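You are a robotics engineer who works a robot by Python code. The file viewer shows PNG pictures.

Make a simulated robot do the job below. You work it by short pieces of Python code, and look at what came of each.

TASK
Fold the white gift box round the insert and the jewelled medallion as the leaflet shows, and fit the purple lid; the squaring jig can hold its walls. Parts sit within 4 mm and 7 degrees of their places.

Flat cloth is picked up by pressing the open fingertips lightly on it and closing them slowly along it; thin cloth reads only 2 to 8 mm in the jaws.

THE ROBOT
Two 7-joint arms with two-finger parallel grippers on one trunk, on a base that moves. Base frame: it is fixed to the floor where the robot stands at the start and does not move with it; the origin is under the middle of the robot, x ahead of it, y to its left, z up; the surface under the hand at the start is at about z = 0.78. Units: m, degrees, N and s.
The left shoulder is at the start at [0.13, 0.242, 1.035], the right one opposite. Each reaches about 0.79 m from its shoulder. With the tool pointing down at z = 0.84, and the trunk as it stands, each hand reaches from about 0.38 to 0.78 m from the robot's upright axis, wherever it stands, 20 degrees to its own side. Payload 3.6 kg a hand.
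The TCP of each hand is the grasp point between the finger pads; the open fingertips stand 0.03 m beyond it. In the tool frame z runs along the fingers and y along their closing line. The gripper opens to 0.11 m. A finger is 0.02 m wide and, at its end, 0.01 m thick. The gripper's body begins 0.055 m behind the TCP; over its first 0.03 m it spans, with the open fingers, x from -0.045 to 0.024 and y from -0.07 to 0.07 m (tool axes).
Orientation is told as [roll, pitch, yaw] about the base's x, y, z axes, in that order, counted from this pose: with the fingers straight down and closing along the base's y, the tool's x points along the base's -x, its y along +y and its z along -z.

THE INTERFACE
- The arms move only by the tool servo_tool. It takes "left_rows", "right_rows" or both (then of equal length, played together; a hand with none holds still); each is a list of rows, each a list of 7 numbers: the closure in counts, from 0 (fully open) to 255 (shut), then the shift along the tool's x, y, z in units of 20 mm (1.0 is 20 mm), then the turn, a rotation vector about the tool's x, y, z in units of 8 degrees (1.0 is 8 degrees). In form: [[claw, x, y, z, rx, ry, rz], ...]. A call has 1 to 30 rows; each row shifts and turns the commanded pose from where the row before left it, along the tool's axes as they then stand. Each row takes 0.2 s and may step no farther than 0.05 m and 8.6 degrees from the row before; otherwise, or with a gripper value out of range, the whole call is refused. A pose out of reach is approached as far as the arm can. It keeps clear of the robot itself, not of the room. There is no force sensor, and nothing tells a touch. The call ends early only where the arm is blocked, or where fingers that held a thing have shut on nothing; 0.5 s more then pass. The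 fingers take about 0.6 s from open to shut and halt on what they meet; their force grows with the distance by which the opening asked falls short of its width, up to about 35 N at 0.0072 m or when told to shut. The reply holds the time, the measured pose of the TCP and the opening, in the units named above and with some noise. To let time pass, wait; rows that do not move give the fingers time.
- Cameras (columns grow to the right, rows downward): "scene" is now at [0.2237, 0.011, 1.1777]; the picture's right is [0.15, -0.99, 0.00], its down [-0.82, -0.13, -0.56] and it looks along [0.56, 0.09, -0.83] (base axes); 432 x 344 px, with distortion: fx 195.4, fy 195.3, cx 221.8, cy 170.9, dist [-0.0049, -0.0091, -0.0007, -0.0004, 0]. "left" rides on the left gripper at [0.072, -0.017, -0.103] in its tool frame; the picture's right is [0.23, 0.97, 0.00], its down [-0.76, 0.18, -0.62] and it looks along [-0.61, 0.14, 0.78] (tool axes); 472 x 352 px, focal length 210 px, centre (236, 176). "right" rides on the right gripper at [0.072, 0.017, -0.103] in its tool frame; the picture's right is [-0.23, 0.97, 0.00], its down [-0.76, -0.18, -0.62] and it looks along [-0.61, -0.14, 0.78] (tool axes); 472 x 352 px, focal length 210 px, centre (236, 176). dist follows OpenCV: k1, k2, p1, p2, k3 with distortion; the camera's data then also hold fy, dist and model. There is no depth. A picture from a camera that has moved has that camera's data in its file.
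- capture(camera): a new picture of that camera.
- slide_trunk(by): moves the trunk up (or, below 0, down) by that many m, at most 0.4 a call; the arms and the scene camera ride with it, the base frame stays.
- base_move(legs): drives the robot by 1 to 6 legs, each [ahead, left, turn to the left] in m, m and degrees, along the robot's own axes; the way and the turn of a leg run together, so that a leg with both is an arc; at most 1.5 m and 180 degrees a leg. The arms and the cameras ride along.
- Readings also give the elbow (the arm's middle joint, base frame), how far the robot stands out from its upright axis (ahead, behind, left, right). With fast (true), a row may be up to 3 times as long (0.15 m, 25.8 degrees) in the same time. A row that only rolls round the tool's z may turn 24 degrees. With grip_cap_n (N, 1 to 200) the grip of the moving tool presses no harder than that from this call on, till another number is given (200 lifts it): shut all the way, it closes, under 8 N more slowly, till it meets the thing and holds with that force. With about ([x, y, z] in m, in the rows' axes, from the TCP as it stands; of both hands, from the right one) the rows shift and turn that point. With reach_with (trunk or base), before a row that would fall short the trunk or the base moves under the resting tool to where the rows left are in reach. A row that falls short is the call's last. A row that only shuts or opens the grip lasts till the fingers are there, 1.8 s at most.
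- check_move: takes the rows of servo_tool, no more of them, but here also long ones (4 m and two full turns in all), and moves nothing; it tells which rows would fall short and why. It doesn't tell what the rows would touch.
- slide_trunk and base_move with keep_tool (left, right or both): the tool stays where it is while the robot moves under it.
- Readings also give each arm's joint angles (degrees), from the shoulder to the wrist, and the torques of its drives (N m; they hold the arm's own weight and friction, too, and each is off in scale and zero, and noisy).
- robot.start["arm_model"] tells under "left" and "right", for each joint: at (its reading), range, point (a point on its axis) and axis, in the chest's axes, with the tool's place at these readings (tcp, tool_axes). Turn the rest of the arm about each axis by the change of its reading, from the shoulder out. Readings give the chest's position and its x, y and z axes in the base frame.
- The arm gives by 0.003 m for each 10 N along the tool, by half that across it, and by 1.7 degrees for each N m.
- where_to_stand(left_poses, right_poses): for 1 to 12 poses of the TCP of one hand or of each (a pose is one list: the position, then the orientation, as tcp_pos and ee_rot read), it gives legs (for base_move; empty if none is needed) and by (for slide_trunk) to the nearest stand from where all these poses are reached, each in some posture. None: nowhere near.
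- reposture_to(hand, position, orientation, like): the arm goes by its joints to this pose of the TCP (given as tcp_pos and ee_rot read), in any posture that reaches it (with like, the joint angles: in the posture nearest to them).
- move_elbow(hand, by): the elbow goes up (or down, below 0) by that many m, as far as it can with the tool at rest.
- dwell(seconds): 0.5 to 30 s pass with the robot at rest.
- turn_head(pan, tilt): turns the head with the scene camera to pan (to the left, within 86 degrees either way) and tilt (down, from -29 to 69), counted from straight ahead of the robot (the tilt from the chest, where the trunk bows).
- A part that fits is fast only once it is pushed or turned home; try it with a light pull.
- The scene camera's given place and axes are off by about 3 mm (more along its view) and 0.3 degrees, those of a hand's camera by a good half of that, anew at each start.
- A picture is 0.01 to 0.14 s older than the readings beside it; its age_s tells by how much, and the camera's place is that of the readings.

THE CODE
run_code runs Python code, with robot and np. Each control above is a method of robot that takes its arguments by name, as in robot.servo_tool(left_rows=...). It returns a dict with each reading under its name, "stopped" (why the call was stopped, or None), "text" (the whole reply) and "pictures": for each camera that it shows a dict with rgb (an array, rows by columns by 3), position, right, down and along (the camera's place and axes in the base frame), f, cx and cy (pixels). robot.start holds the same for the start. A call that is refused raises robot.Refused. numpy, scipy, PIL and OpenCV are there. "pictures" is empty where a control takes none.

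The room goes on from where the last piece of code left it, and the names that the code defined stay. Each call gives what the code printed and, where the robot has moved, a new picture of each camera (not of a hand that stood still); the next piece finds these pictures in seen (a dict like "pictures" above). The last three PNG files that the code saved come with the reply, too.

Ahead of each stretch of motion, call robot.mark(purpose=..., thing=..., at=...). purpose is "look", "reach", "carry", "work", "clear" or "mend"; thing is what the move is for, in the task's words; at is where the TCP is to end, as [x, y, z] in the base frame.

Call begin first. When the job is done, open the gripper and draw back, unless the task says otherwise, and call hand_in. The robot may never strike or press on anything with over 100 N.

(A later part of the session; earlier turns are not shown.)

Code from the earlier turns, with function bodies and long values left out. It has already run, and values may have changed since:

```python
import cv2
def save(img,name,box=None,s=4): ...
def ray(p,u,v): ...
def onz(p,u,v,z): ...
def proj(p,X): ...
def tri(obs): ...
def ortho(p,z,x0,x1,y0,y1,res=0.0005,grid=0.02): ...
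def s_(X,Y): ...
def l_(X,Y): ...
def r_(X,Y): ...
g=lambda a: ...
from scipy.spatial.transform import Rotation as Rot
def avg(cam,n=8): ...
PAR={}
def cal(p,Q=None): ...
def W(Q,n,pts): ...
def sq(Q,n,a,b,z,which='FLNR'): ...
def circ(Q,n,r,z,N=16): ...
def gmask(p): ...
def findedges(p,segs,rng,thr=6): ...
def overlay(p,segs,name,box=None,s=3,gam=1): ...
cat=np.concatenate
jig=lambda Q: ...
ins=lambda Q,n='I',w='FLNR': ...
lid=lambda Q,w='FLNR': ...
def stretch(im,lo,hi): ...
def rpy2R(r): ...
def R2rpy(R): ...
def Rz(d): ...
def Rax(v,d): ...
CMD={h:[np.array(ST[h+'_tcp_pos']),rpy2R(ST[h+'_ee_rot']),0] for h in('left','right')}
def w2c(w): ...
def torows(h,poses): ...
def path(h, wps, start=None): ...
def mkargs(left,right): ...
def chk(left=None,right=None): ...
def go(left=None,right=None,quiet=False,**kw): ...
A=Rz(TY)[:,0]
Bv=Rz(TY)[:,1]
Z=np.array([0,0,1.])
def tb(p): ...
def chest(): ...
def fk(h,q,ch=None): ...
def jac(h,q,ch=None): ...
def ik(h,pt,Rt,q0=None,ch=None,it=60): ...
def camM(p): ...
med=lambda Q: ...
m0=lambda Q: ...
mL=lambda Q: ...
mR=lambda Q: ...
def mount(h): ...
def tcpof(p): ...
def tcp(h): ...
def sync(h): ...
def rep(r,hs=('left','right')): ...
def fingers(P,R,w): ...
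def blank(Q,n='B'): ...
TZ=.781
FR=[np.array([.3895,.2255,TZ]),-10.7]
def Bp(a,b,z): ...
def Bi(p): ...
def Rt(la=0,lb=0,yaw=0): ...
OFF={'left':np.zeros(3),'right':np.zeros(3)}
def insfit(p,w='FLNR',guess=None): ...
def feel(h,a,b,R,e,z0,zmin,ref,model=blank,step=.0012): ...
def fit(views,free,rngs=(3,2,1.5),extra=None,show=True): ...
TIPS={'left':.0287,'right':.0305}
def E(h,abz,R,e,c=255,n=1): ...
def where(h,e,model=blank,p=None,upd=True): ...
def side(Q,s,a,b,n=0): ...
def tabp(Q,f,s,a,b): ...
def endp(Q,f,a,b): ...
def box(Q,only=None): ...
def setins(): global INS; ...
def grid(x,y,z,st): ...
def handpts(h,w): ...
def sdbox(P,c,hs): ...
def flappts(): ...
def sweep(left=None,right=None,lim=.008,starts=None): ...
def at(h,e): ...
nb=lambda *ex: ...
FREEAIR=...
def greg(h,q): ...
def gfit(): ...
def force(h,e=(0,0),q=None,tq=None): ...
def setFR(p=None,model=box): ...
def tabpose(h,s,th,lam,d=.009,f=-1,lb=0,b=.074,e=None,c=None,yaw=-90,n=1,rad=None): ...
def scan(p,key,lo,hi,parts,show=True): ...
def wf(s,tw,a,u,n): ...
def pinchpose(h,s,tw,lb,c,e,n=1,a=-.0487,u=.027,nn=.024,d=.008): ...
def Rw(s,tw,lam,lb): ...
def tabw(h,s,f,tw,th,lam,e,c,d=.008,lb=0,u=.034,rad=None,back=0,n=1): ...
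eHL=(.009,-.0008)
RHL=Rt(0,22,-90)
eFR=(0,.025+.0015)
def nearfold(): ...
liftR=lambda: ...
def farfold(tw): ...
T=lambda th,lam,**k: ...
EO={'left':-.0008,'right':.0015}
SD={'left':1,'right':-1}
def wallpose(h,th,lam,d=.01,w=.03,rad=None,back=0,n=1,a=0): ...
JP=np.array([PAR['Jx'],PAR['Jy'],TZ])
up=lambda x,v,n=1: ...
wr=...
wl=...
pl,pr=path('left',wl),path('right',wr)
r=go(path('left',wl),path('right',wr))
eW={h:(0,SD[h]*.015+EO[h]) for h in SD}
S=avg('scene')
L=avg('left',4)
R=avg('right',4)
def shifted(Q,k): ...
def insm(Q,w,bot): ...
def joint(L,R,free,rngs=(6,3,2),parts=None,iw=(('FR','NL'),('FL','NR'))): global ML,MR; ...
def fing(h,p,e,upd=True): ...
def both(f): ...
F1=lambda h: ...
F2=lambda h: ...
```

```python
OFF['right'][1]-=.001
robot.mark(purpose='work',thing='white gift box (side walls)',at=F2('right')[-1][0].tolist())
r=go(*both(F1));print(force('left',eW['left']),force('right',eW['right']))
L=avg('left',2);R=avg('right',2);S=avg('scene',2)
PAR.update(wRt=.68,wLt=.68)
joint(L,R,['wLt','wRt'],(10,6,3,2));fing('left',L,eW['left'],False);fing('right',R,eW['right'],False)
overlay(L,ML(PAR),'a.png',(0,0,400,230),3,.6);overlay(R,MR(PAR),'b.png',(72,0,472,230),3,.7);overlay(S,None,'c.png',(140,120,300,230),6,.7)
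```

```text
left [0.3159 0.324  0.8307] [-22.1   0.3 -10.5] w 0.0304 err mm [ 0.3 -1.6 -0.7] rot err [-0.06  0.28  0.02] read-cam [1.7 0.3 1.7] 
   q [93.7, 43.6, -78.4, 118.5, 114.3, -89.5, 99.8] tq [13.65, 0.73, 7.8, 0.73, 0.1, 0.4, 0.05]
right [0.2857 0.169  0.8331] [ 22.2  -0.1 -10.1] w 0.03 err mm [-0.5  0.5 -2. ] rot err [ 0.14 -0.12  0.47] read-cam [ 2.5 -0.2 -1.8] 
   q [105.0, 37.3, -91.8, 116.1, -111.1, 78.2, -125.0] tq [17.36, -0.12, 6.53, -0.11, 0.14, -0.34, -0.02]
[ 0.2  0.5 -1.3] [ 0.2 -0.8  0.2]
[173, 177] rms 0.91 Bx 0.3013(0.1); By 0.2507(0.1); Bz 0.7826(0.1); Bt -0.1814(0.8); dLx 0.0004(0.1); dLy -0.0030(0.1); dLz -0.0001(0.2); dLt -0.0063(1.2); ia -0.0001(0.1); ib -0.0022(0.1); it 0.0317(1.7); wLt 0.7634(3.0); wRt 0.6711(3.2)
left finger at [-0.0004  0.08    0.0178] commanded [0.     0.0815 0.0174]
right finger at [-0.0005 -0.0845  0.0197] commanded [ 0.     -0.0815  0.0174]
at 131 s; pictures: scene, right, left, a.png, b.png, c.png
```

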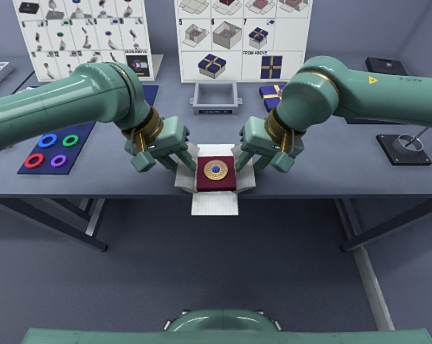

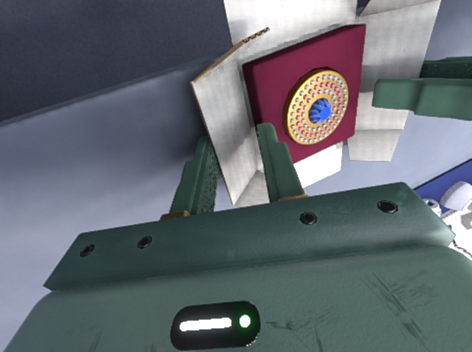

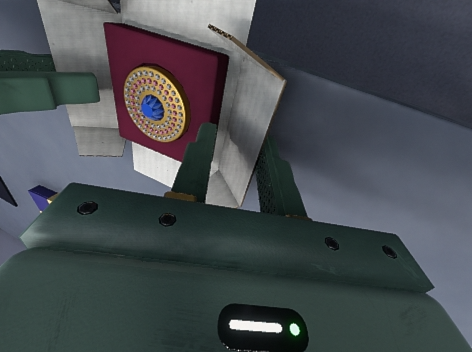

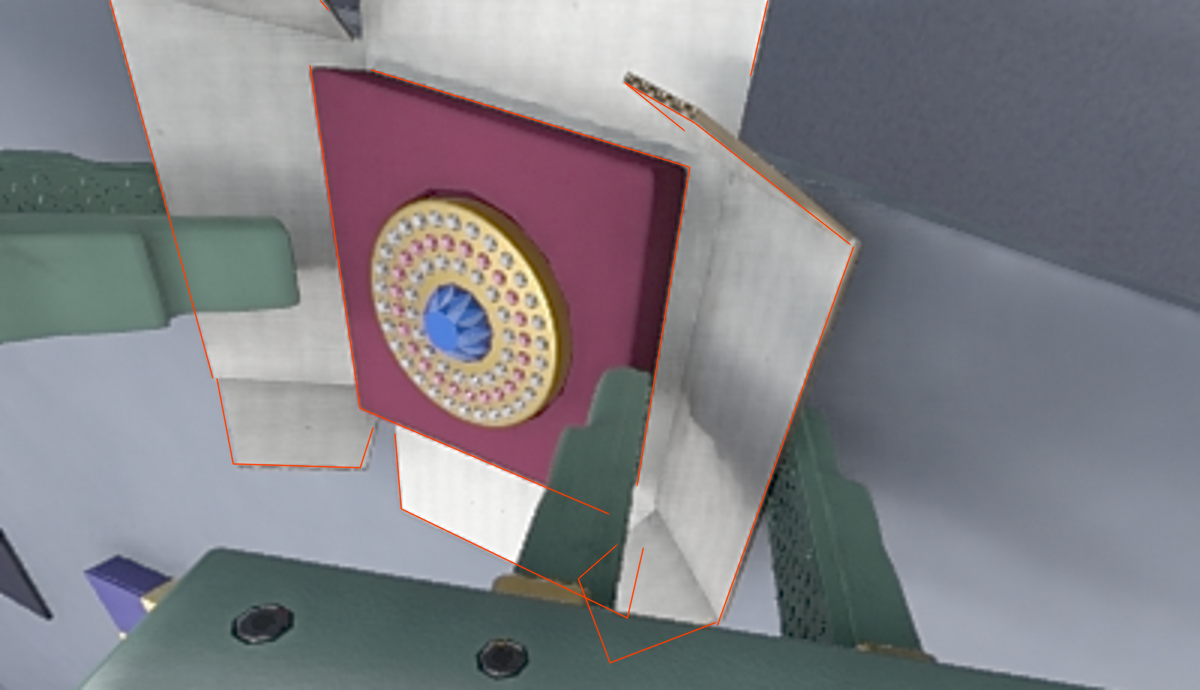

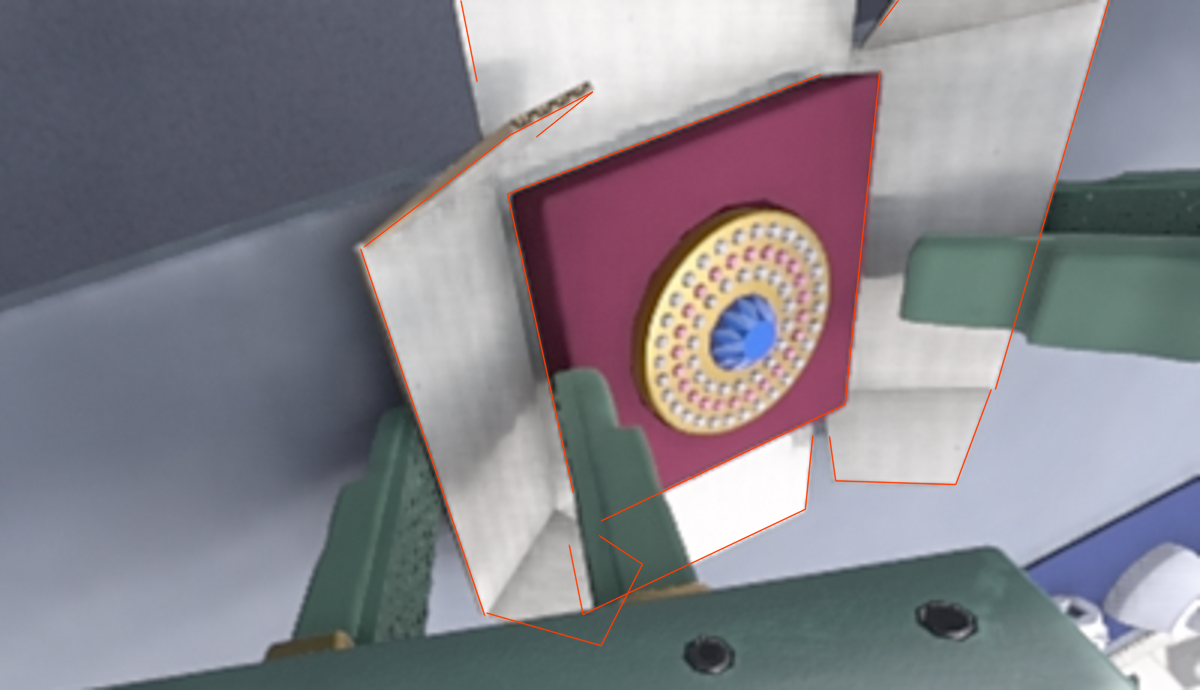

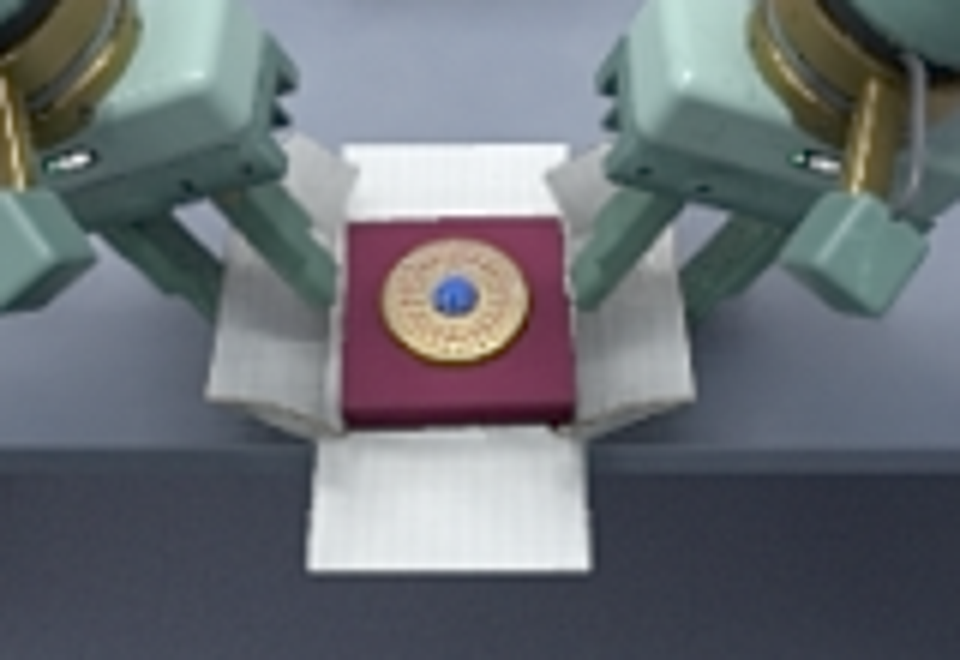

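```python
F2=lambda h:[wallpose(h,th,lam,d,back=-.001) for th,lam,d in((52,24,.019),(64,26,.018))]+[wallpose(h,th,lam,rad=.034,back=-.001) for th,lam in((78,28),(91,30))]
r=go(*both(F2));print(force('left',eW['left']),force('right',eW['right']))
L=avg('left',2);R=avg('right',2);S=avg('scene',2)
PAR.update(wRt=1.55,wLt=1.6)
joint(L,R,['wLt','wRt'],(10,6,3,2),iw=(('FR','N'),('FL','N')));fing('left',L,eW['left'],False);fing('right',R,eW['right'],False)
overlay(L,ML(PAR),'a.png',(0,0,400,230),3,.6);overlay(R,MR(PAR),'b.png',(72,0,472,230),3,.7);overlay(S,None,'c.png',(140,100,300,230),6,.7)
```

```text
left [0.3117 0.2975 0.8489] [-30.1  -0.  -10.6] w 0.0304 err mm [ 1.  -1.6 -0.9] rot err [-0.06 -0.04 -0.09] read-cam [ 0.9 -1.2  1.1] 
   q [91.5, 42.4, -74.6, 118.7, 113.4, -83.3, 97.5] tq [13.43, 1.23, 8.2, 1.03, 0.03, 0.58, 0.01]
right [0.2924 0.1966 0.8528] [ 30.1   0.1 -10.3] w 0.03 err mm [ 1.3  1.6 -0.4] rot err [0.14 0.1  0.21] read-cam [ 0.2 -0.2 -2.7] 
   q [102.2, 36.6, -87.0, 115.7, -108.2, 73.2, -123.4] tq [17.45, -0.03, 6.75, 0.07, 0.2, -0.4, -0.06]
[-0.2  0.5 -1.9] [ 0.3 -0.6 -0.4]
[149, 162] rms 0.99 Bx 0.2991(0.0); By 0.2433(0.1); Bz 0.7881(0.2); Bt -0.1835(1.0); dLx 0.0012(0.1); dLy -0.0009(0.1); dLz -0.0019(0.3); dLt -0.0087(1.3); ia 0.0026(0.1); ib 0.0024(0.1); it -0.0100(2.4); wLt 1.4990(2.0); wRt 1.8277(3.0)
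left finger at [0.0008 0.0542 0.0323] commanded [0.     0.05   0.0356]
right finger at [ 0.0019 -0.0441  0.034 ] commanded [ 0.     -0.05    0.0356]
at 133 s; pictures: scene, right, left, a.png, b.png, c.png
```

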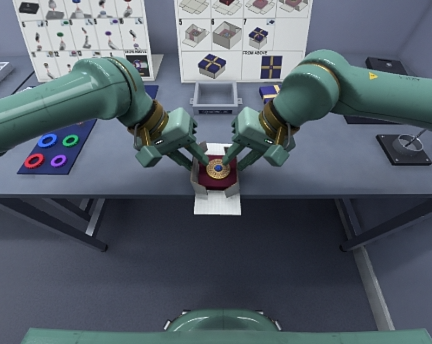

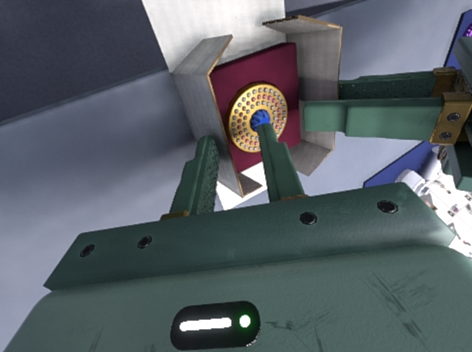

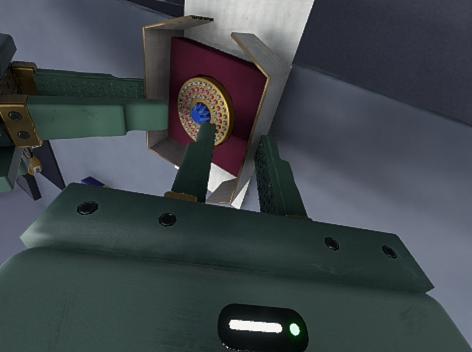

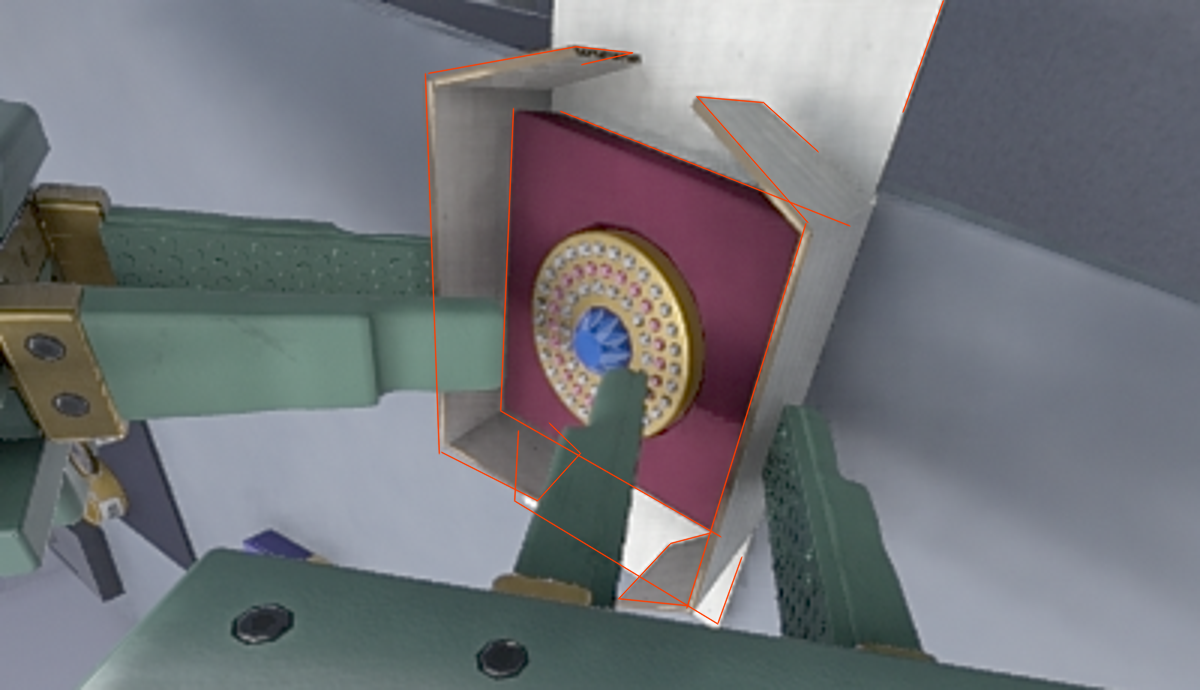

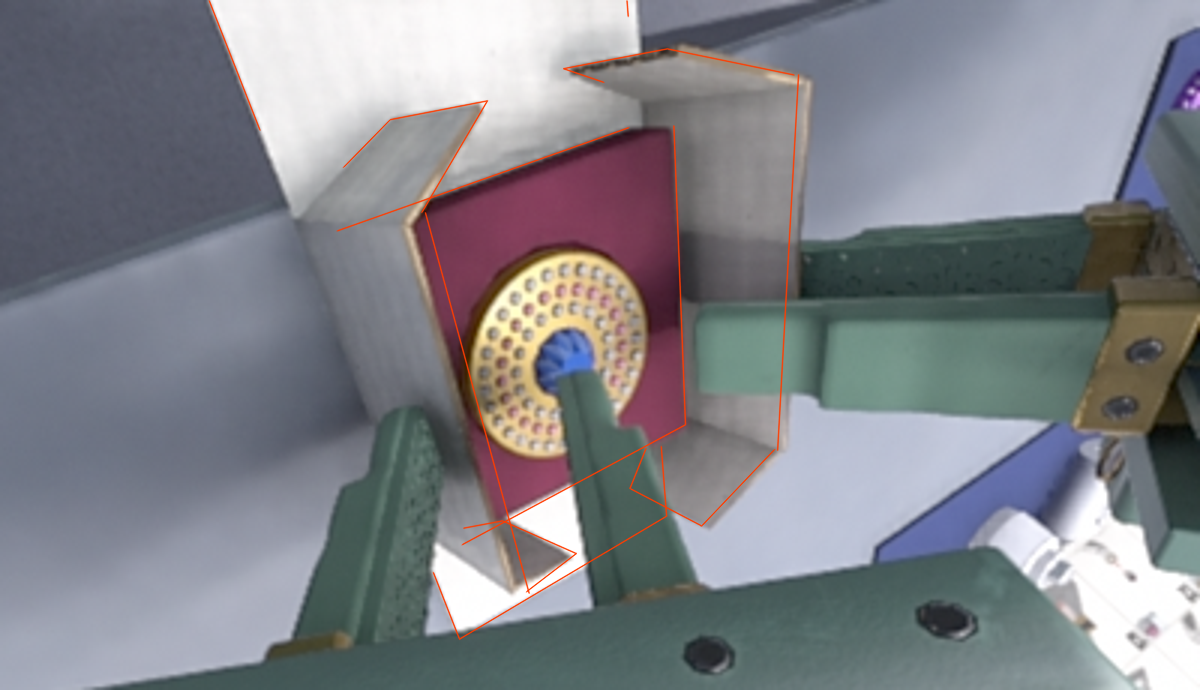

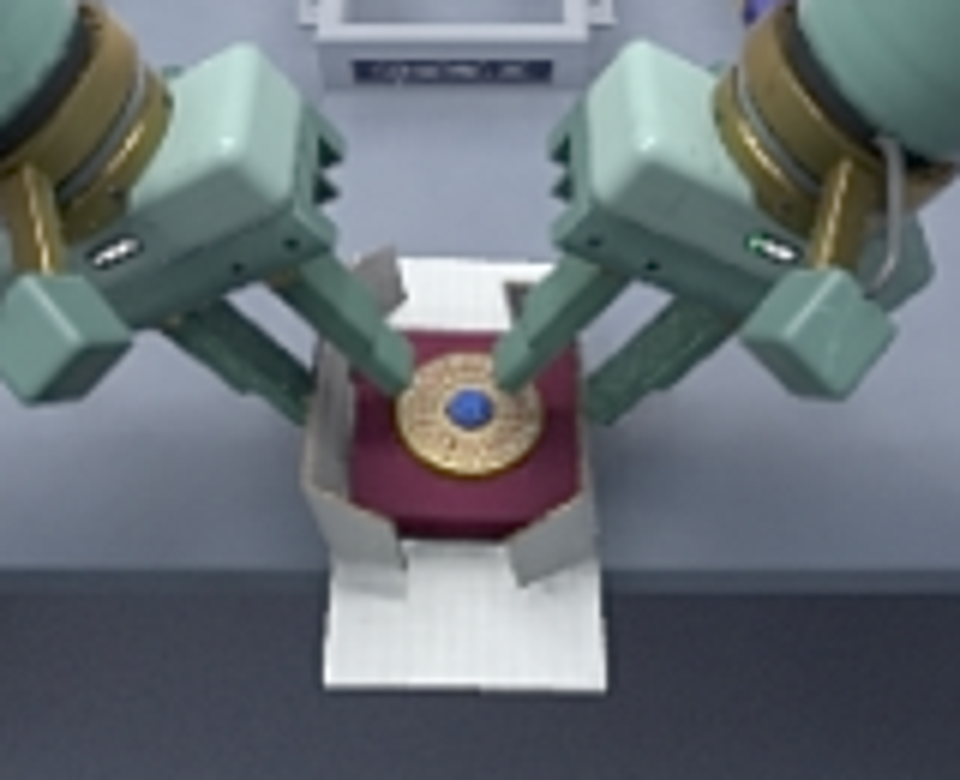

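```python
TH=.0016
PAR.update(hn=.0008,rot=0.,pit=0.,hbb=.05,haa=.05)
def panels(Q):
    hn=Q['hn'];o={};I=np.eye(3)
    def hinge(T,pt,ax,t):
        Rm=Rot.from_rotvec(np.array(ax,float)*t).as_matrix();pt=np.array(pt);return (T[0]@Rm,T[1]+T[0]@(pt-Rm@pt))
    T0=(Rot.from_euler('xyz',[Q['rot'],Q['pit'],Q['Bt']]).as_matrix(),np.array([Q['Bx'],Q['By'],Q['Bz']]))
    for f,kf in((1,'F'),(-1,'N')):
        o['w'+kf]=(hinge(T0,[f*Q['haa'],0,-hn],[0,-f,0],Q['w'+kf+'t']),[[f*Q['haa'],-Q['wb']],[f*Q['La'],-Q['wb']],[f*Q['La'],Q['wb']],[f*Q['haa'],Q['wb']]],(0,1,2))
    for s,ks in((1,'L'),(-1,'R')):
        T=hinge(T0,[0,s*Q['hbb'],-hn],[s,0,0],Q['w'+ks+'t'])
        o['w'+ks]=(T,[[-Q['ta'],s*Q['hbb']],[-Q['ta'],s*Q['Lb']],[Q['ta'],s*Q['Lb']],[Q['ta'],s*Q['hbb']]],(1,))
        for f,kf in((1,'F'),(-1,'N')):
            o[kf+ks]=(hinge(T,[f*Q['ta'],0,-hn],[0,-f,0],Q[kf+ks+'t']),[[f*Q['ta'],s*.0518],[f*Q['tL'],s*Q['tb1']],[f*Q['tL'],s*Q['tb2']],[f*Q['ta'],s*Q['tb3']]],(0,1,2))
    return T0,o
def mkmodel(p,k,only=None,insert=True,withjig=False):
    c=cal(p)['position'];Q0=shifted(PAR,k);T0,P0=panels(Q0);items=[]
    def instf(Q,T0): return (T0[0]@Rz(np.degrees(Q['it'])),T0[1]+T0[0]@[Q['ia'],Q['ib'],0])
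    TI=instf(Q0,T0)
    jc=np.array([PAR['Jx']+PAR.get(k+'jx',0),PAR['Jy']+PAR.get(k+'jy',0),TZ]);RJ=Rz(np.degrees(PAR['Jt']))
    def hidden(X,own):
        d=c-X;Ln=np.linalg.norm(d);d=d/Ln
        for n_,(T,poly,_) in P0.items():
            if n_==own:continue
            x=T[0].T@(X-T[1])+[0,0,TH/2];dd=T[0].T@d
            if abs(dd[2])<1e-6:continue
            t=-x[2]/dd[2]
            if t>.003 and cv2.pointPolygonTest(np.float32(poly)*1000,tuple(float(v) for v in(x+t*dd)[:2]*1000),True)>-2:return True
        S_=X+np.arange(.004,.16,.002)[:,None]*d
        if own!='ins' and (sdbox((S_-TI[1])@TI[0],[0,0,.009],[.0455,.0455,.0102])<0).any():return True
        Pj=(S_-jc)@RJ
        return (np.maximum(sdbox(Pj,[0,0,.016],[.067,.067,.018]),.054-np.abs(Pj[:,:2]).max(1))<0).any()
    def addseg(n_,T,a,b):
        a,b=np.array(a,float),np.array(b,float);m=max(1,int(round(np.linalg.norm(b-a)/.016)))
        for i in range(m):
            u,v=a+(b-a)*i/m,a+(b-a)*(i+1)/m
            if not any(hidden(T[0]@(u+(v-u)*t)+T[1],n_) for t in(.15,.85)):items.append((n_,np.array([u,v])))
    for n_,(T,poly,ed) in P0.items():
        if only and n_ not in only:continue
        z=0 if T[0][:,2]@(c-T[1])>0 else -TH
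        for i in ed:addseg(n_,T,[*poly[i],z],[*poly[i+1],z])
    if insert:
        ci=TI[0].T@(c-TI[1]);h=.0442
        for ax in(0,1):
            for s in(1,-1):
                z=0 if s*ci[ax]>h else .0178;a=[0,0,z];b=[0,0,z];a[ax]=b[ax]=s*h;a[1-ax]=-h;b[1-ax]=h;addseg('ins',TI,a,b)
    def f(Q):
        Q=shifted(Q,k);T0,P=panels(Q);Ts={n_:v[0] for n_,v in P.items()};Ts['ins']=instf(Q,T0)
        return np.array([sg@Ts[n_][0].T+Ts[n_][1] for n_,sg in items])
    return f
PAR.update(dSx=0,dSy=0,dSz=0,dSt=0)
def joint(L,R,free,rngs=(6,3,2),show=True):
    global ML,MR
    for rg in([rngs[:-1],rngs[-2:]]):
        ML,MR=mkmodel(L,'dL'),mkmodel(R,'dR')
        fit([(L,ML),(R,MR)],['Bx','By','Bz','Bt','dLx','dLy','dLz','dLt','ia','ib','it']+free,rg,extra=lambda Q:[Q['dLx']/.001,(Q['dLy']+.003)/.0007,Q['dLz']/.0007,(Q['dLt']+.006)/.003],show=show and rg==rngs[-2:])
PAR.update(Bx=.301,By=.2445,Bz=.783,dLy=-.003,dLx=0,dLz=0,ia=0,ib=-.001,it=.02,wLt=1.46,wRt=1.75)
joint(L,R,['wLt','wRt','FLt','FRt','NLt','NRt','rot','hn'],(8,5,3,2));fing('left',L,eW['left'],False);fing('right',R,eW['right'],False)
overlay(L,ML(PAR),'a.png',(80,0,380,230),4,.6);overlay(R,MR(PAR),'b.png',(92,0,392,230),4,.7)
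```

```text
[186, 218] rms 0.93 Bx 0.3018(0.1); By 0.2439(0.1); Bz 0.7878(0.2); Bt -0.1792(1.1); dLx 0.0011(0.1); dLy -0.0003(0.1); dLz -0.0007(0.4); dLt -0.0086(1.3); ia 0.0002(0.1); ib 0.0003(0.1); it -0.0017(1.9); wLt 1.4584(3.1); wRt 1.8636(3.8); FLt 0.9477(9.2); FRt 1.2044(9.3); NLt 1.1638(3.5); NRt 1.1451(5.1); rot 0.0703(2.3); hn -0.0001(0.1)
left finger at [-0.0013  0.0526  0.0315] commanded [0.     0.05   0.0356]
right finger at [-0.0009 -0.0451  0.0343] commanded [ 0.     -0.05    0.0356]
at 133 s; pictures: a.png, b.png
```

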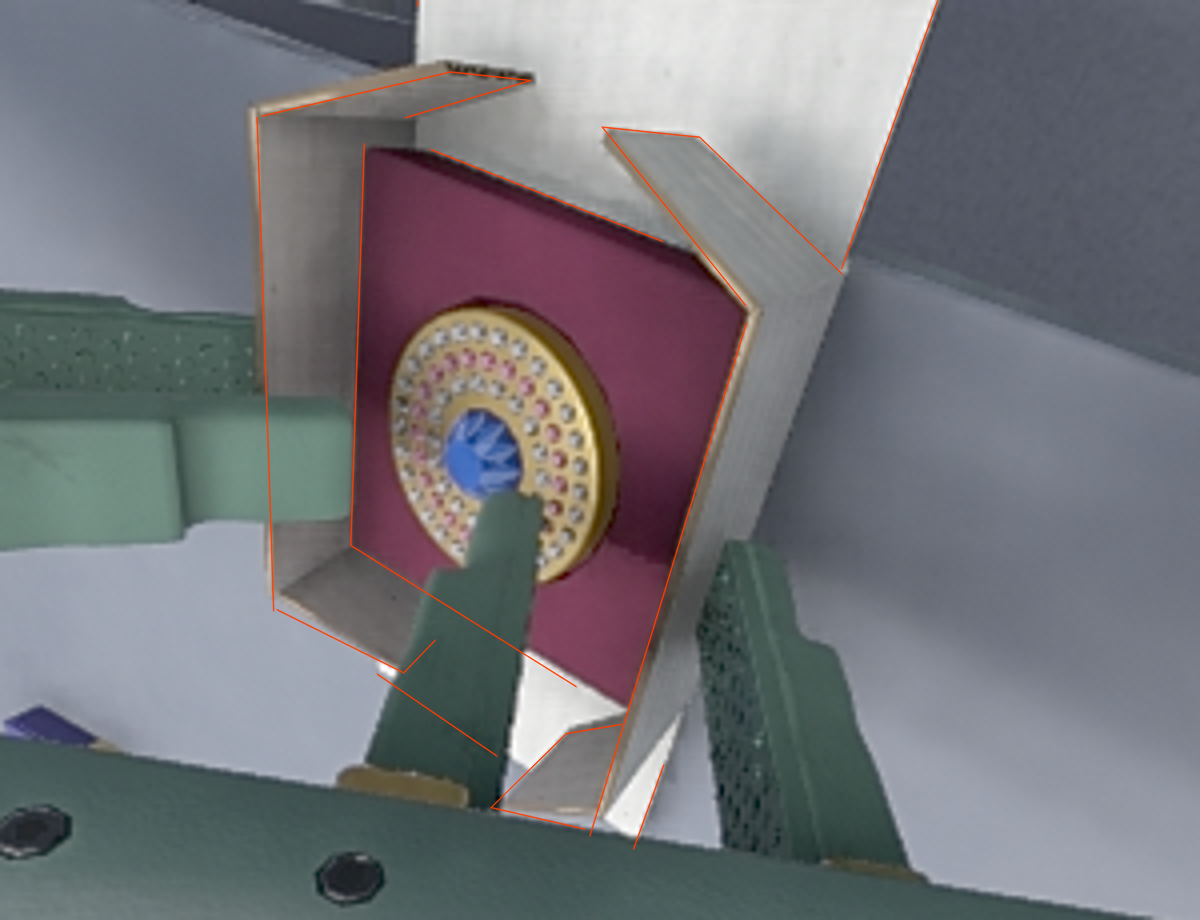

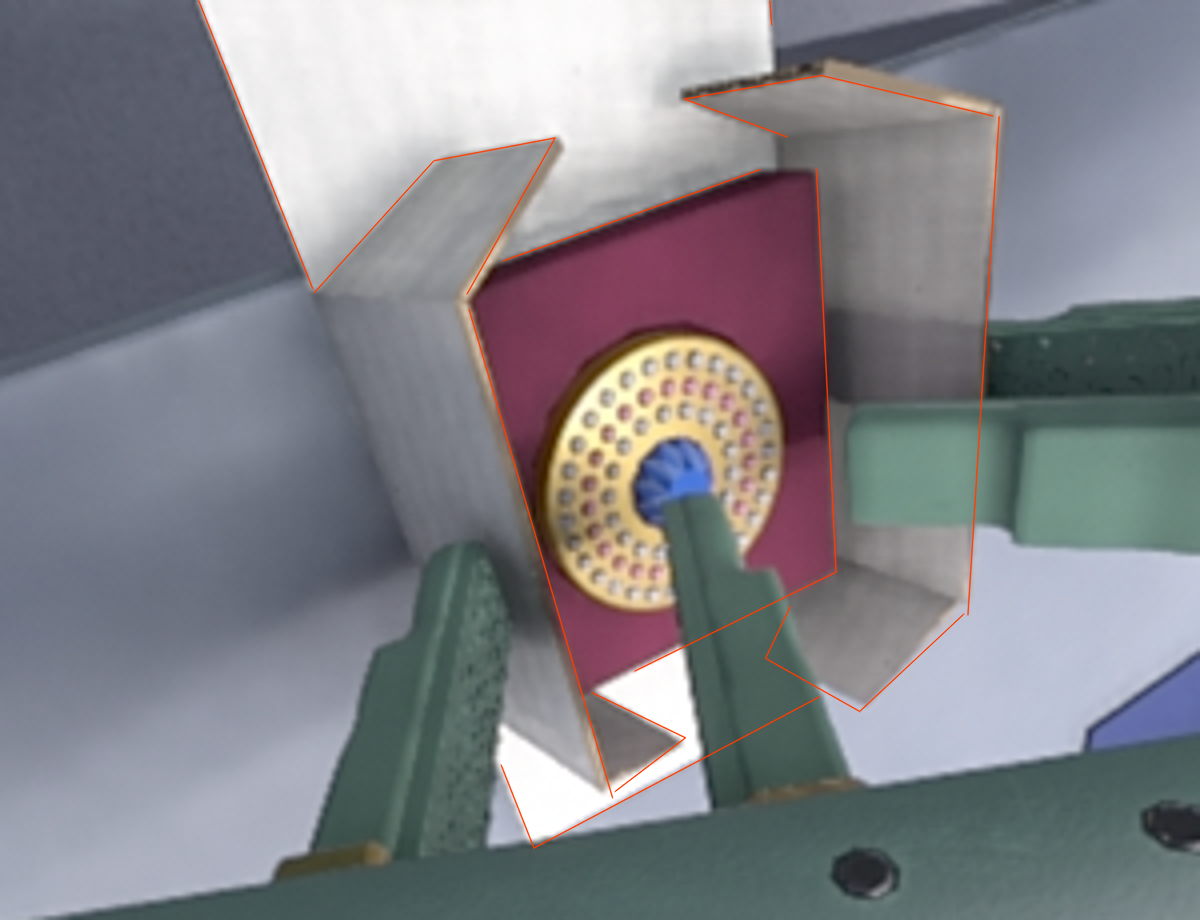

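```python
FR[0]=FR[0]-.004*Bv
def pinchwall(h,th=66,r_=.029,w=0,n=1,c=None):
    s=SD[h];t=np.radians(th);b=.05+r_*np.cos(t)+.0008*np.sin(t);z=.0016+r_*np.sin(t)-.0008*np.cos(t)
    return E(h,(0,s*b,z),Rt(0,s*(90-th)),(0,EO[h]),w2c(w) if c is None else c,n)
F3=lambda h:[wallpose(h,91,30,rad=.034,back=-.001),wallpose(h,78,28,rad=.033),wallpose(h,64,25,.019),pinchwall(h,w=.016)]
r=go(*both(F3));print(force('left',eW['left']),force('right',eW['right']))
L=avg('left',2);R=avg('right',2)
PAR.update(Bz=.783,rot=0,wLt=1.,wRt=1.,hn=0,By=.2455,dLy=-.002)
joint(L,R,['wLt','wRt','FLt','FRt','NLt','NRt','rot','ta'],(10,6,3,2));fing('left',L,(0,EO['left']),False);fing('right',R,(0,EO['right']),False)
overlay(L,ML(PAR),'a.png',(60,0,380,230),4,.6);overlay(R,MR(PAR),'b.png',(92,0,412,230),4,.7)
```

```text
left [0.3156 0.3148 0.837 ] [-24.4  -0.  -10.6] w 0.016 err mm [ 1.5 -2.9  1.2] rot err [-0.39  0.04 -0.07] read-cam [ 2.2 -0.5 -0.9] 
   q [93.3, 43.0, -77.5, 118.4, 113.9, -87.6, 99.1] tq [13.73, 0.65, 7.24, 0.97, 0.03, 0.25, 0.1]
right [0.2885 0.1683 0.838 ] [ 24.3   0.2 -10.4] w 0.0157 err mm [ 2.3 -0.3 -1.4] rot err [0.35 0.19 0.17] read-cam [ 0.  -0.2 -2. ] 
   q [104.1, 38.6, -90.3, 116.3, -109.7, 77.0, -125.7] tq [17.98, -0.29, 6.3, -0.47, 0.14, -0.17, -0.03]
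[ 0.3 -0.1 -0.2] [ 0.2  0.4 -0. ]
[237, 250] rms 0.86 Bx 0.3019(0.1); By 0.2397(0.1); Bz 0.7833(0.1); Bt -0.1861(1.0); dLx -0.0007(0.1); dLy -0.0022(0.1); dLz 0.0003(0.2); dLt -0.0048(1.3); ia 0.0014(0.1); ib 0.0015(0.1); it 0.0030(1.3); wLt 0.9503(3.2); wRt 1.0835(2.7); FLt 0.9712(16.0); FRt 1.1218(13.0); NLt 1.1071(4.5); NRt 1.1330(4.7); rot -0.0047(1.8); ta 0.0462(0.1)
left finger at [-0.0004  0.066   0.0292] commanded [-0.      0.0625  0.0278]
right finger at [-0.0001 -0.0592  0.03  ] commanded [-0.     -0.0625  0.0278]
at 134 s; pictures: scene, right, left, a.png, b.png
```

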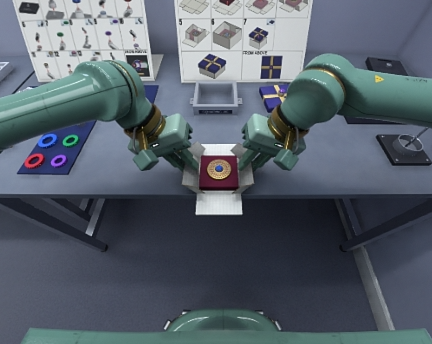

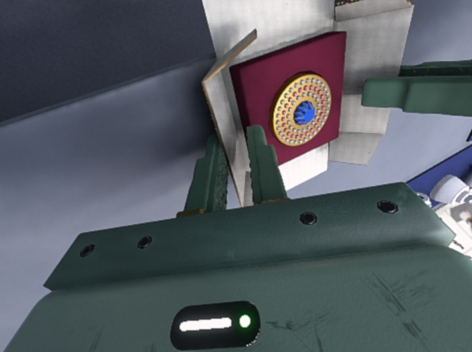

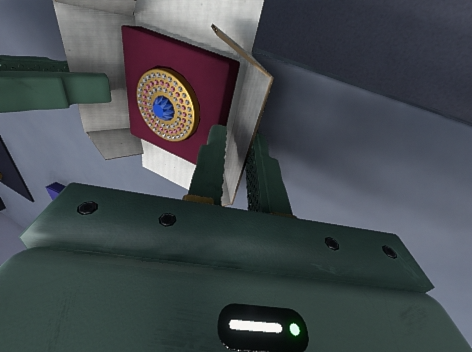

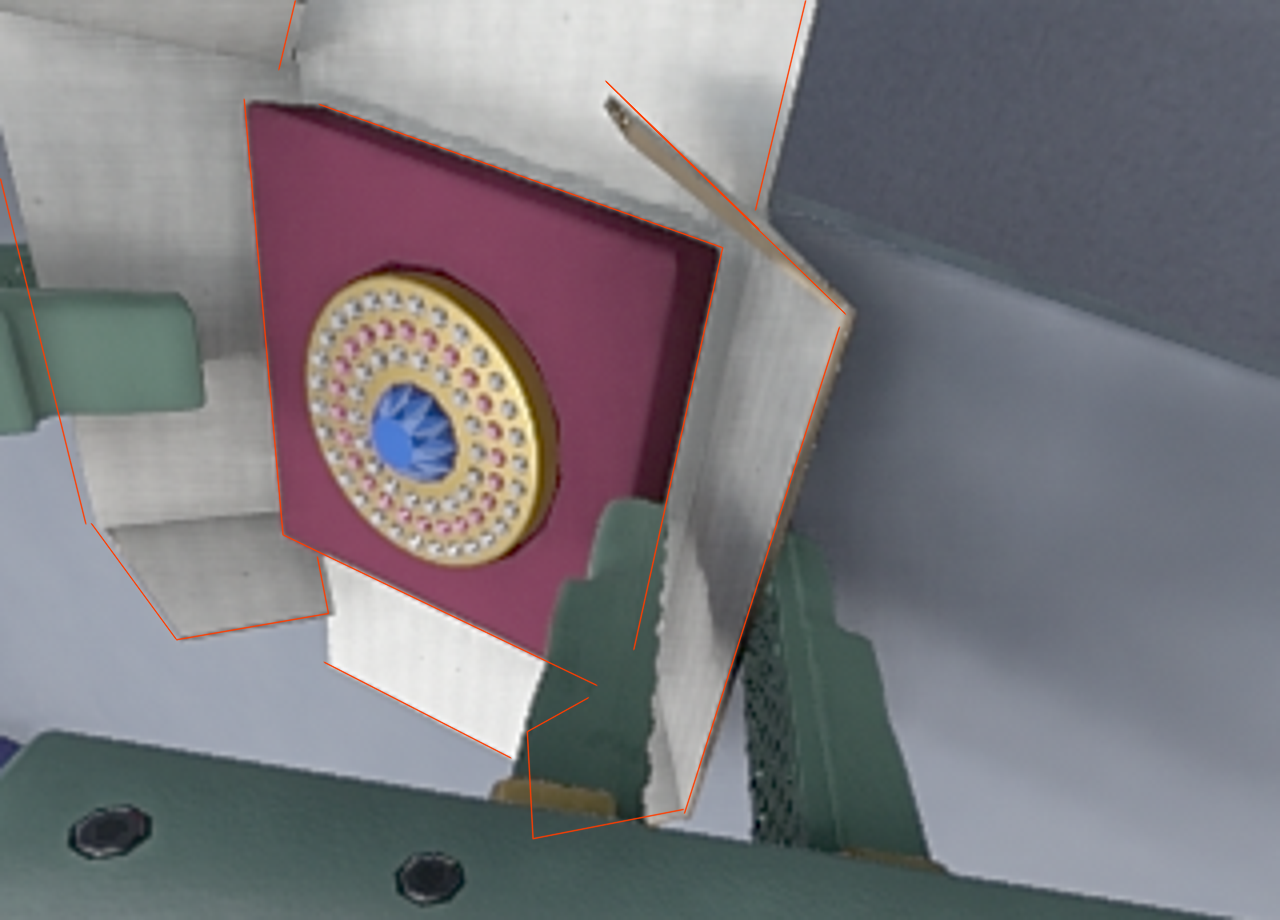

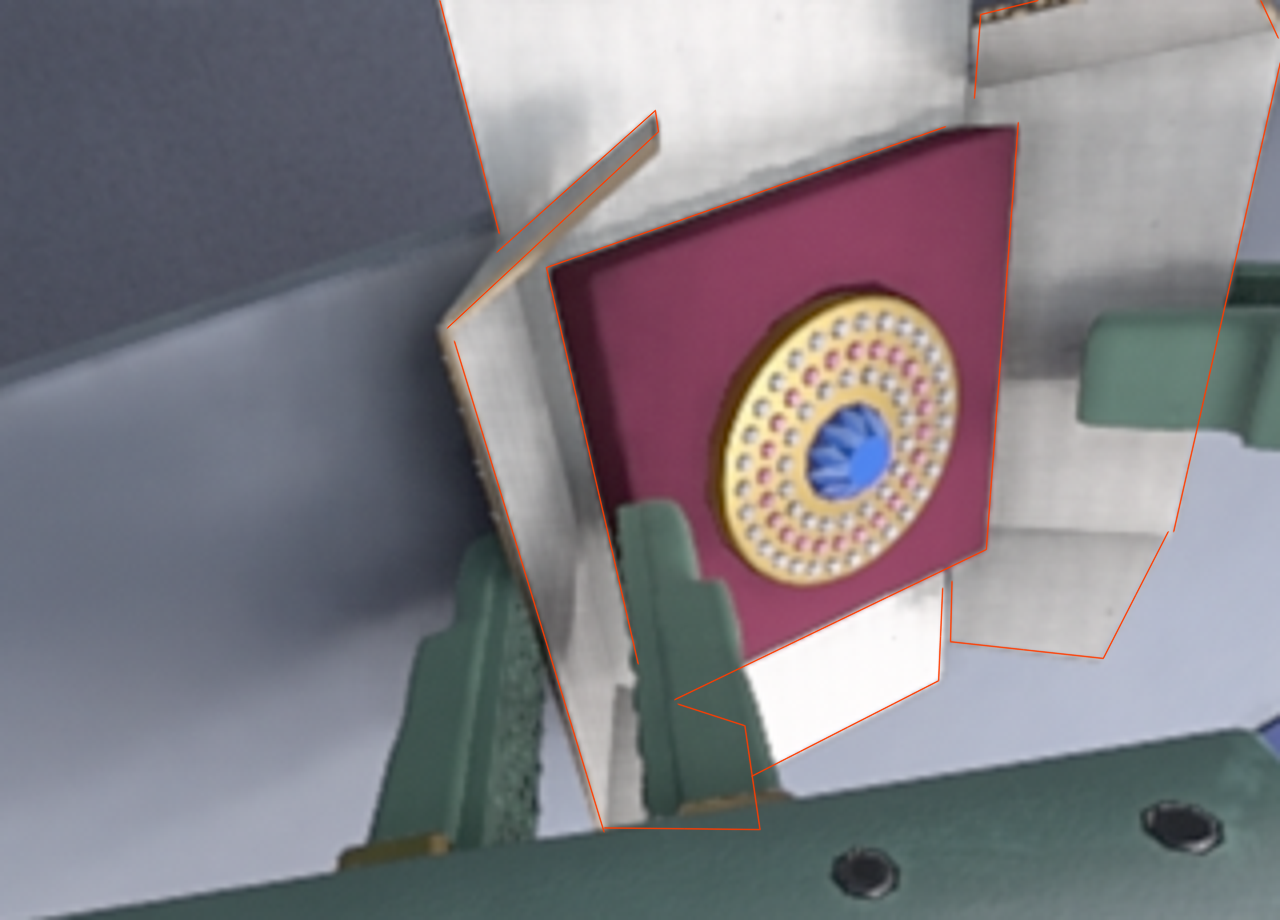

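```python
FR[0]=FR[0]-.0025*Bv;OFF['left'][1]+=.0005;OFF['right'][1]-=.0005
robot.mark(purpose='reach',thing='white gift box',at=pinchwall('right')[0].tolist())
r=go(*both(lambda h:[pinchwall(h,w=.016),(None,None,255)]),grip_cap_n=12);print(force('left'),force('right'))
if all(.0008<r[h+'_width']<.004 for h in SD):
    robot.mark(purpose='carry',thing='white gift box (to the squaring jig)',at=(pinchwall('right')[0]+JP-FR[0]+.033*Z).tolist())
    r=go(*both(lambda h:[(CMD[h][0]+.008*Z+.004*A,None,None,2)]));print(force('left'),force('right'))
L=avg('left',2);R=avg('right',2)
PAR.update(Bz=.792,Bx=.3055,By=.2400,rot=0,wLt=1.15,wRt=1.15,dLy=-.0015,ta=.048,ia=0,ib=0)
joint(L,R,['wLt','wRt','FLt','FRt','NLt','NRt','rot'],(10,6,3,2));fing('left',L,(0,EO['left']),False);fing('right',R,(0,EO['right']),False)
overlay(L,ML(PAR),'a.png',(60,0,380,230),4,.6);overlay(R,MR(PAR),'b.png',(92,0,412,230),4,.7)
```

```text
left [0.3156 0.3137 0.8365] [-24.5   0.1 -10.6] w 0.0007 err mm [ 1.9 -2.   0.7] rot err [-0.43  0.2  -0.1 ] read-cam [-0.5 -0.4 -0. ] 
   q [93.4, 42.8, -77.6, 118.4, 114.1, -87.6, 99.4] tq [12.19, 1.4, 7.02, 1.24, -0.03, 0.29, 0.1]
right [0.2881 0.1654 0.8373] [ 24.2  -0.1 -10.5] w 0.0009 err mm [ 2.5 -0.2 -2.1] rot err [ 0.18 -0.11  0.05] read-cam [1.1 0.6 0.4] 
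   q [104.2, 39.1, -90.4, 116.8, -110.0, 76.9, -125.6] tq [18.62, -0.45, 6.32, 0.11, 0.25, -0.26, -0.02]
[0.2 0.6 1.2] [ 0.7 -0.3 -0.5]
[245, 264] rms 0.87 Bx 0.3028(0.1); By 0.2417(0.1); Bz 0.7831(0.1); Bt -0.1735(1.2); dLx 0.0001(0.1); dLy -0.0018(0.1); dLz 0.0001(0.2); dLt -0.0074(1.3); ia 0.0013(0.1); ib -0.0010(0.1); it -0.0086(1.6); wLt 1.2968(2.3); wRt 1.1306(2.9); FLt 0.8785(9.6); FRt 1.1545(8.1); NLt 1.2052(3.4); NRt 1.1651(4.2); rot -0.0049(1.4)
left finger at [-0.0009  0.0622  0.0292] commanded [-0.      0.0625  0.0278]
right finger at [-0.0012 -0.0642  0.0295] commanded [-0.     -0.0625  0.0278]
at 135 s; pictures: scene, right, left, a.png, b.png
```

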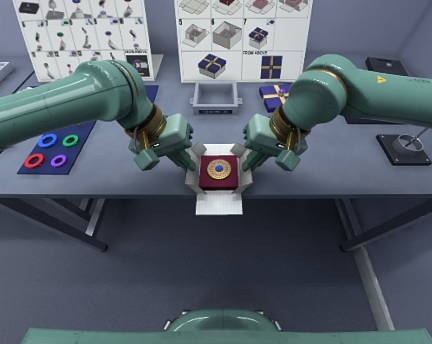

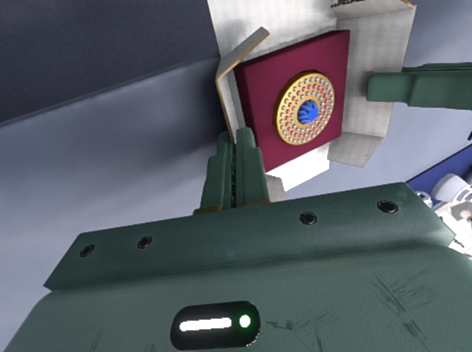

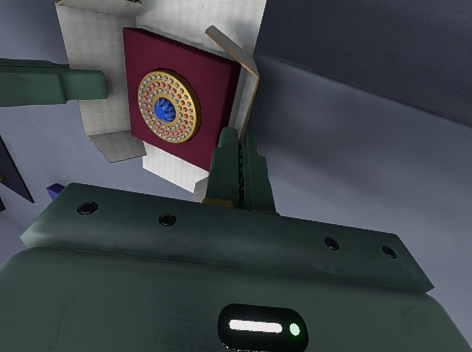

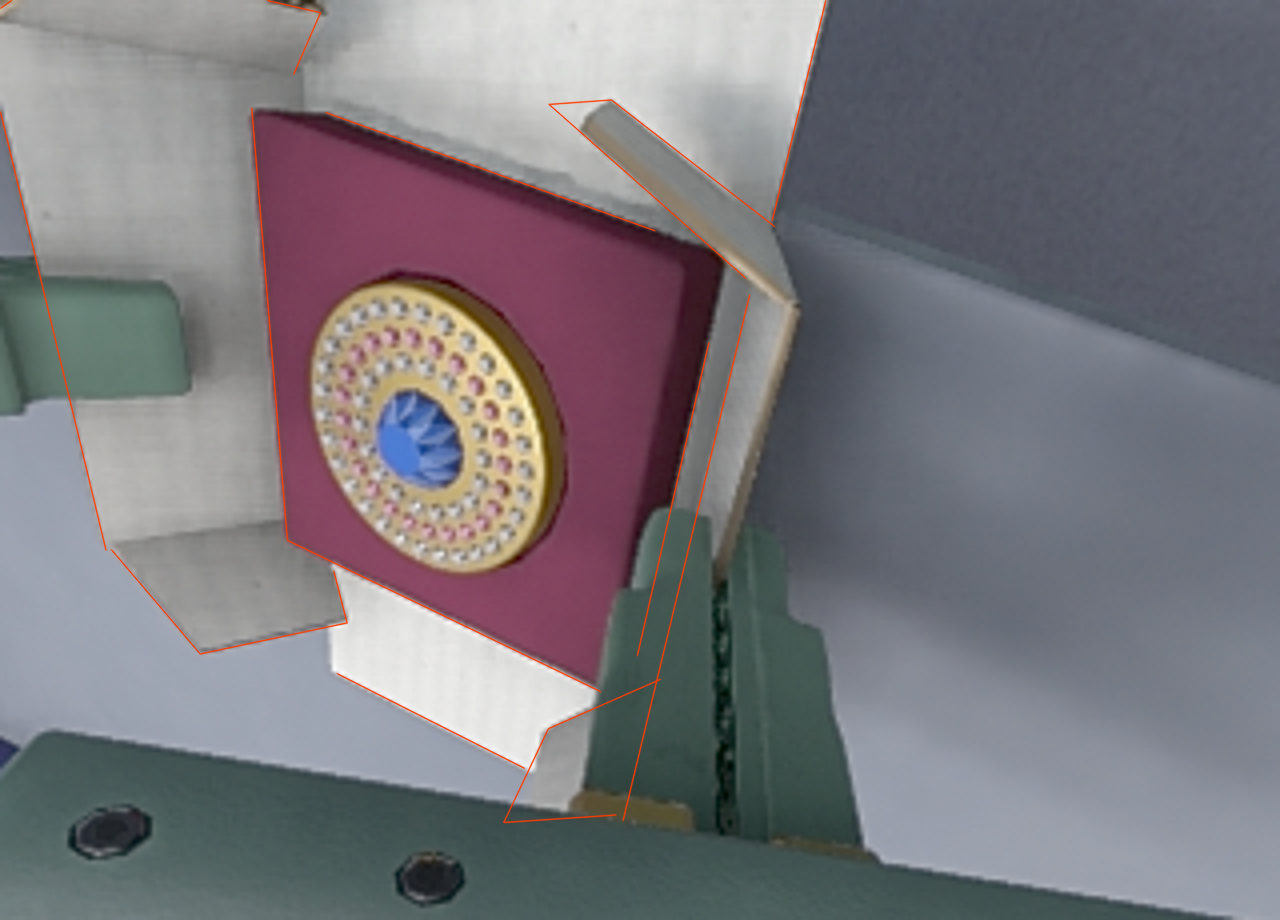

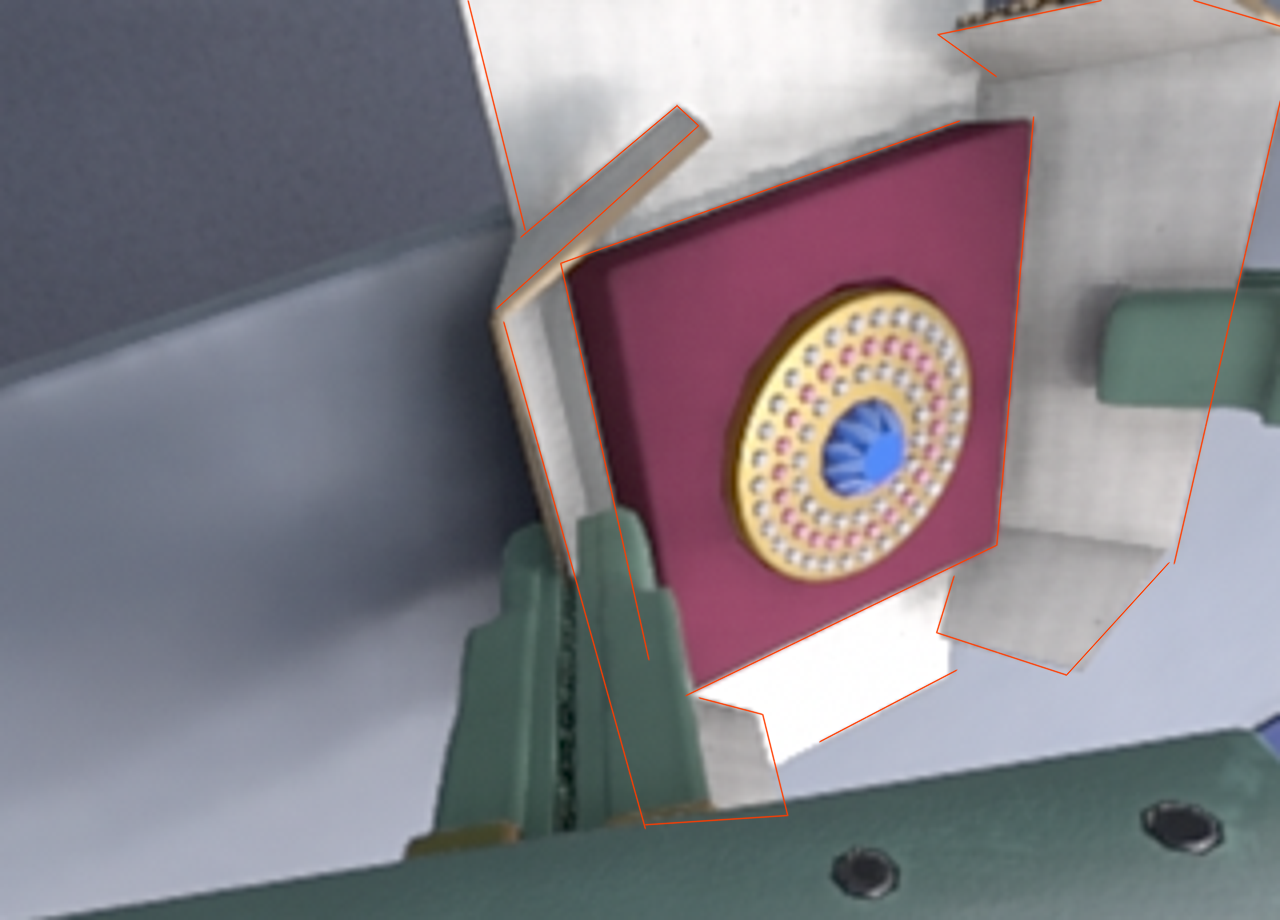

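```python
PAR.update(Bz=.7833,Bx=.3025,By=.2405,Bt=-.181,rot=0,wLt=1.15,wRt=1.15,dLy=-.001,ia=0.001,ib=0,it=0)
joint(L,R,['FLt','FRt','NLt','NRt','rot'],(5,3,2));joint(L,R,['wLt','wRt','FLt','FRt','NLt','NRt','rot'],(3,2,1.5))
robot.mark(purpose='carry',thing='white gift box (to the squaring jig)',at=(pinchwall('right')[0]+JP-FR[0]+.033*Z).tolist())
r=go(*both(lambda h:[(CMD[h][0]+.01*Z+.004*A,None,None,2)]));print(force('left'),force('right'))
L=avg('left',2);R=avg('right',2)
PAR['Bz']+=.01;PAR['Bx']+=.004;PAR['By']-=.0007
joint(L,R,['rot','pit'],(6,3,2));fing('left',L,(0,EO['left']),False);fing('right',R,(0,EO['right']),False)
overlay(L,ML(PAR),'a.png',(60,0,380,230),3,.6);overlay(R,MR(PAR),'b.png',(92,0,412,230),3,.7)
```

```text
[243, 256] rms 1.0 Bx 0.3041(0.1); By 0.2398(0.1); Bz 0.7825(0.1); Bt -0.1808(0.9); dLx 0.0002(0.1); dLy -0.0015(0.1); dLz -0.0002(0.2); dLt -0.0126(1.3); ia -0.0001(0.1); ib 0.0010(0.1); it -0.0013(1.5); FLt 0.9227(9.3); FRt 1.1819(8.7); NLt 1.2088(4.3); NRt 1.1291(3.8); rot -0.0107(1.1)
[195, 258] rms 0.8 Bx 0.3036(0.1); By 0.2396(0.1); Bz 0.7826(0.1); Bt -0.1829(0.9); dLx 0.0002(0.1); dLy -0.0005(0.1); dLz 0.0001(0.2); dLt -0.0057(1.2); ia 0.0003(0.1); ib 0.0014(0.1); it 0.0009(1.5); wLt 1.1669(2.5); wRt 1.1599(2.2); FLt 0.9403(8.6); FRt 1.1968(7.6); NLt 1.2299(4.1); NRt 1.1464(4.0); rot -0.0088(1.4)
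left [0.3188 0.3123 0.846 ] [-24.4   0.2 -10.7] w 0.0007 err mm [ 1.1 -2.6  0.1] rot err [-0.37  0.31 -0.15] read-cam [ 1.1 -0.9  0.4] 
   q [94.8, 42.3, -77.4, 117.3, 116.1, -88.6, 99.3] tq [14.01, 0.64, 8.12, 0.05, -0.21, 0.3, 0.12]
right [0.291  0.1639 0.8472] [ 24.3   0.1 -10.5] w 0.0009 err mm [ 1.4 -1.  -2.2] rot err [0.28 0.04 0.02] read-cam [-0.1  0.  -1. ] 
   q [105.3, 39.0, -89.7, 116.0, -108.7, 78.0, -126.6] tq [18.1, -0.1, 6.6, 0.3, 0.43, -0.21, -0.03]
[-1.4  0.1 -1.1] [ 1.5 -0.2 -1.2]
[243, 244] rms 1.02 Bx 0.3064(0.1); By 0.2381(0.1); Bz 0.7923(0.1); Bt -0.1858(0.8); dLx 0.0004(0.1); dLy -0.0002(0.1); dLz 0.0004(0.2); dLt -0.0075(1.0); ia 0.0004(0.1); ib -0.0006(0.1); it 0.0010(1.5); rot -0.0169(1.2); pit 0.0036(0.7)
left finger at [-0.0025  0.0629  0.029 ] commanded [0.004  0.0625 0.0378]
right finger at [-0.0015 -0.0623  0.0302] commanded [ 0.004  -0.0625  0.0378]
at 136 s; pictures: scene, right, left, a.png, b.png
```

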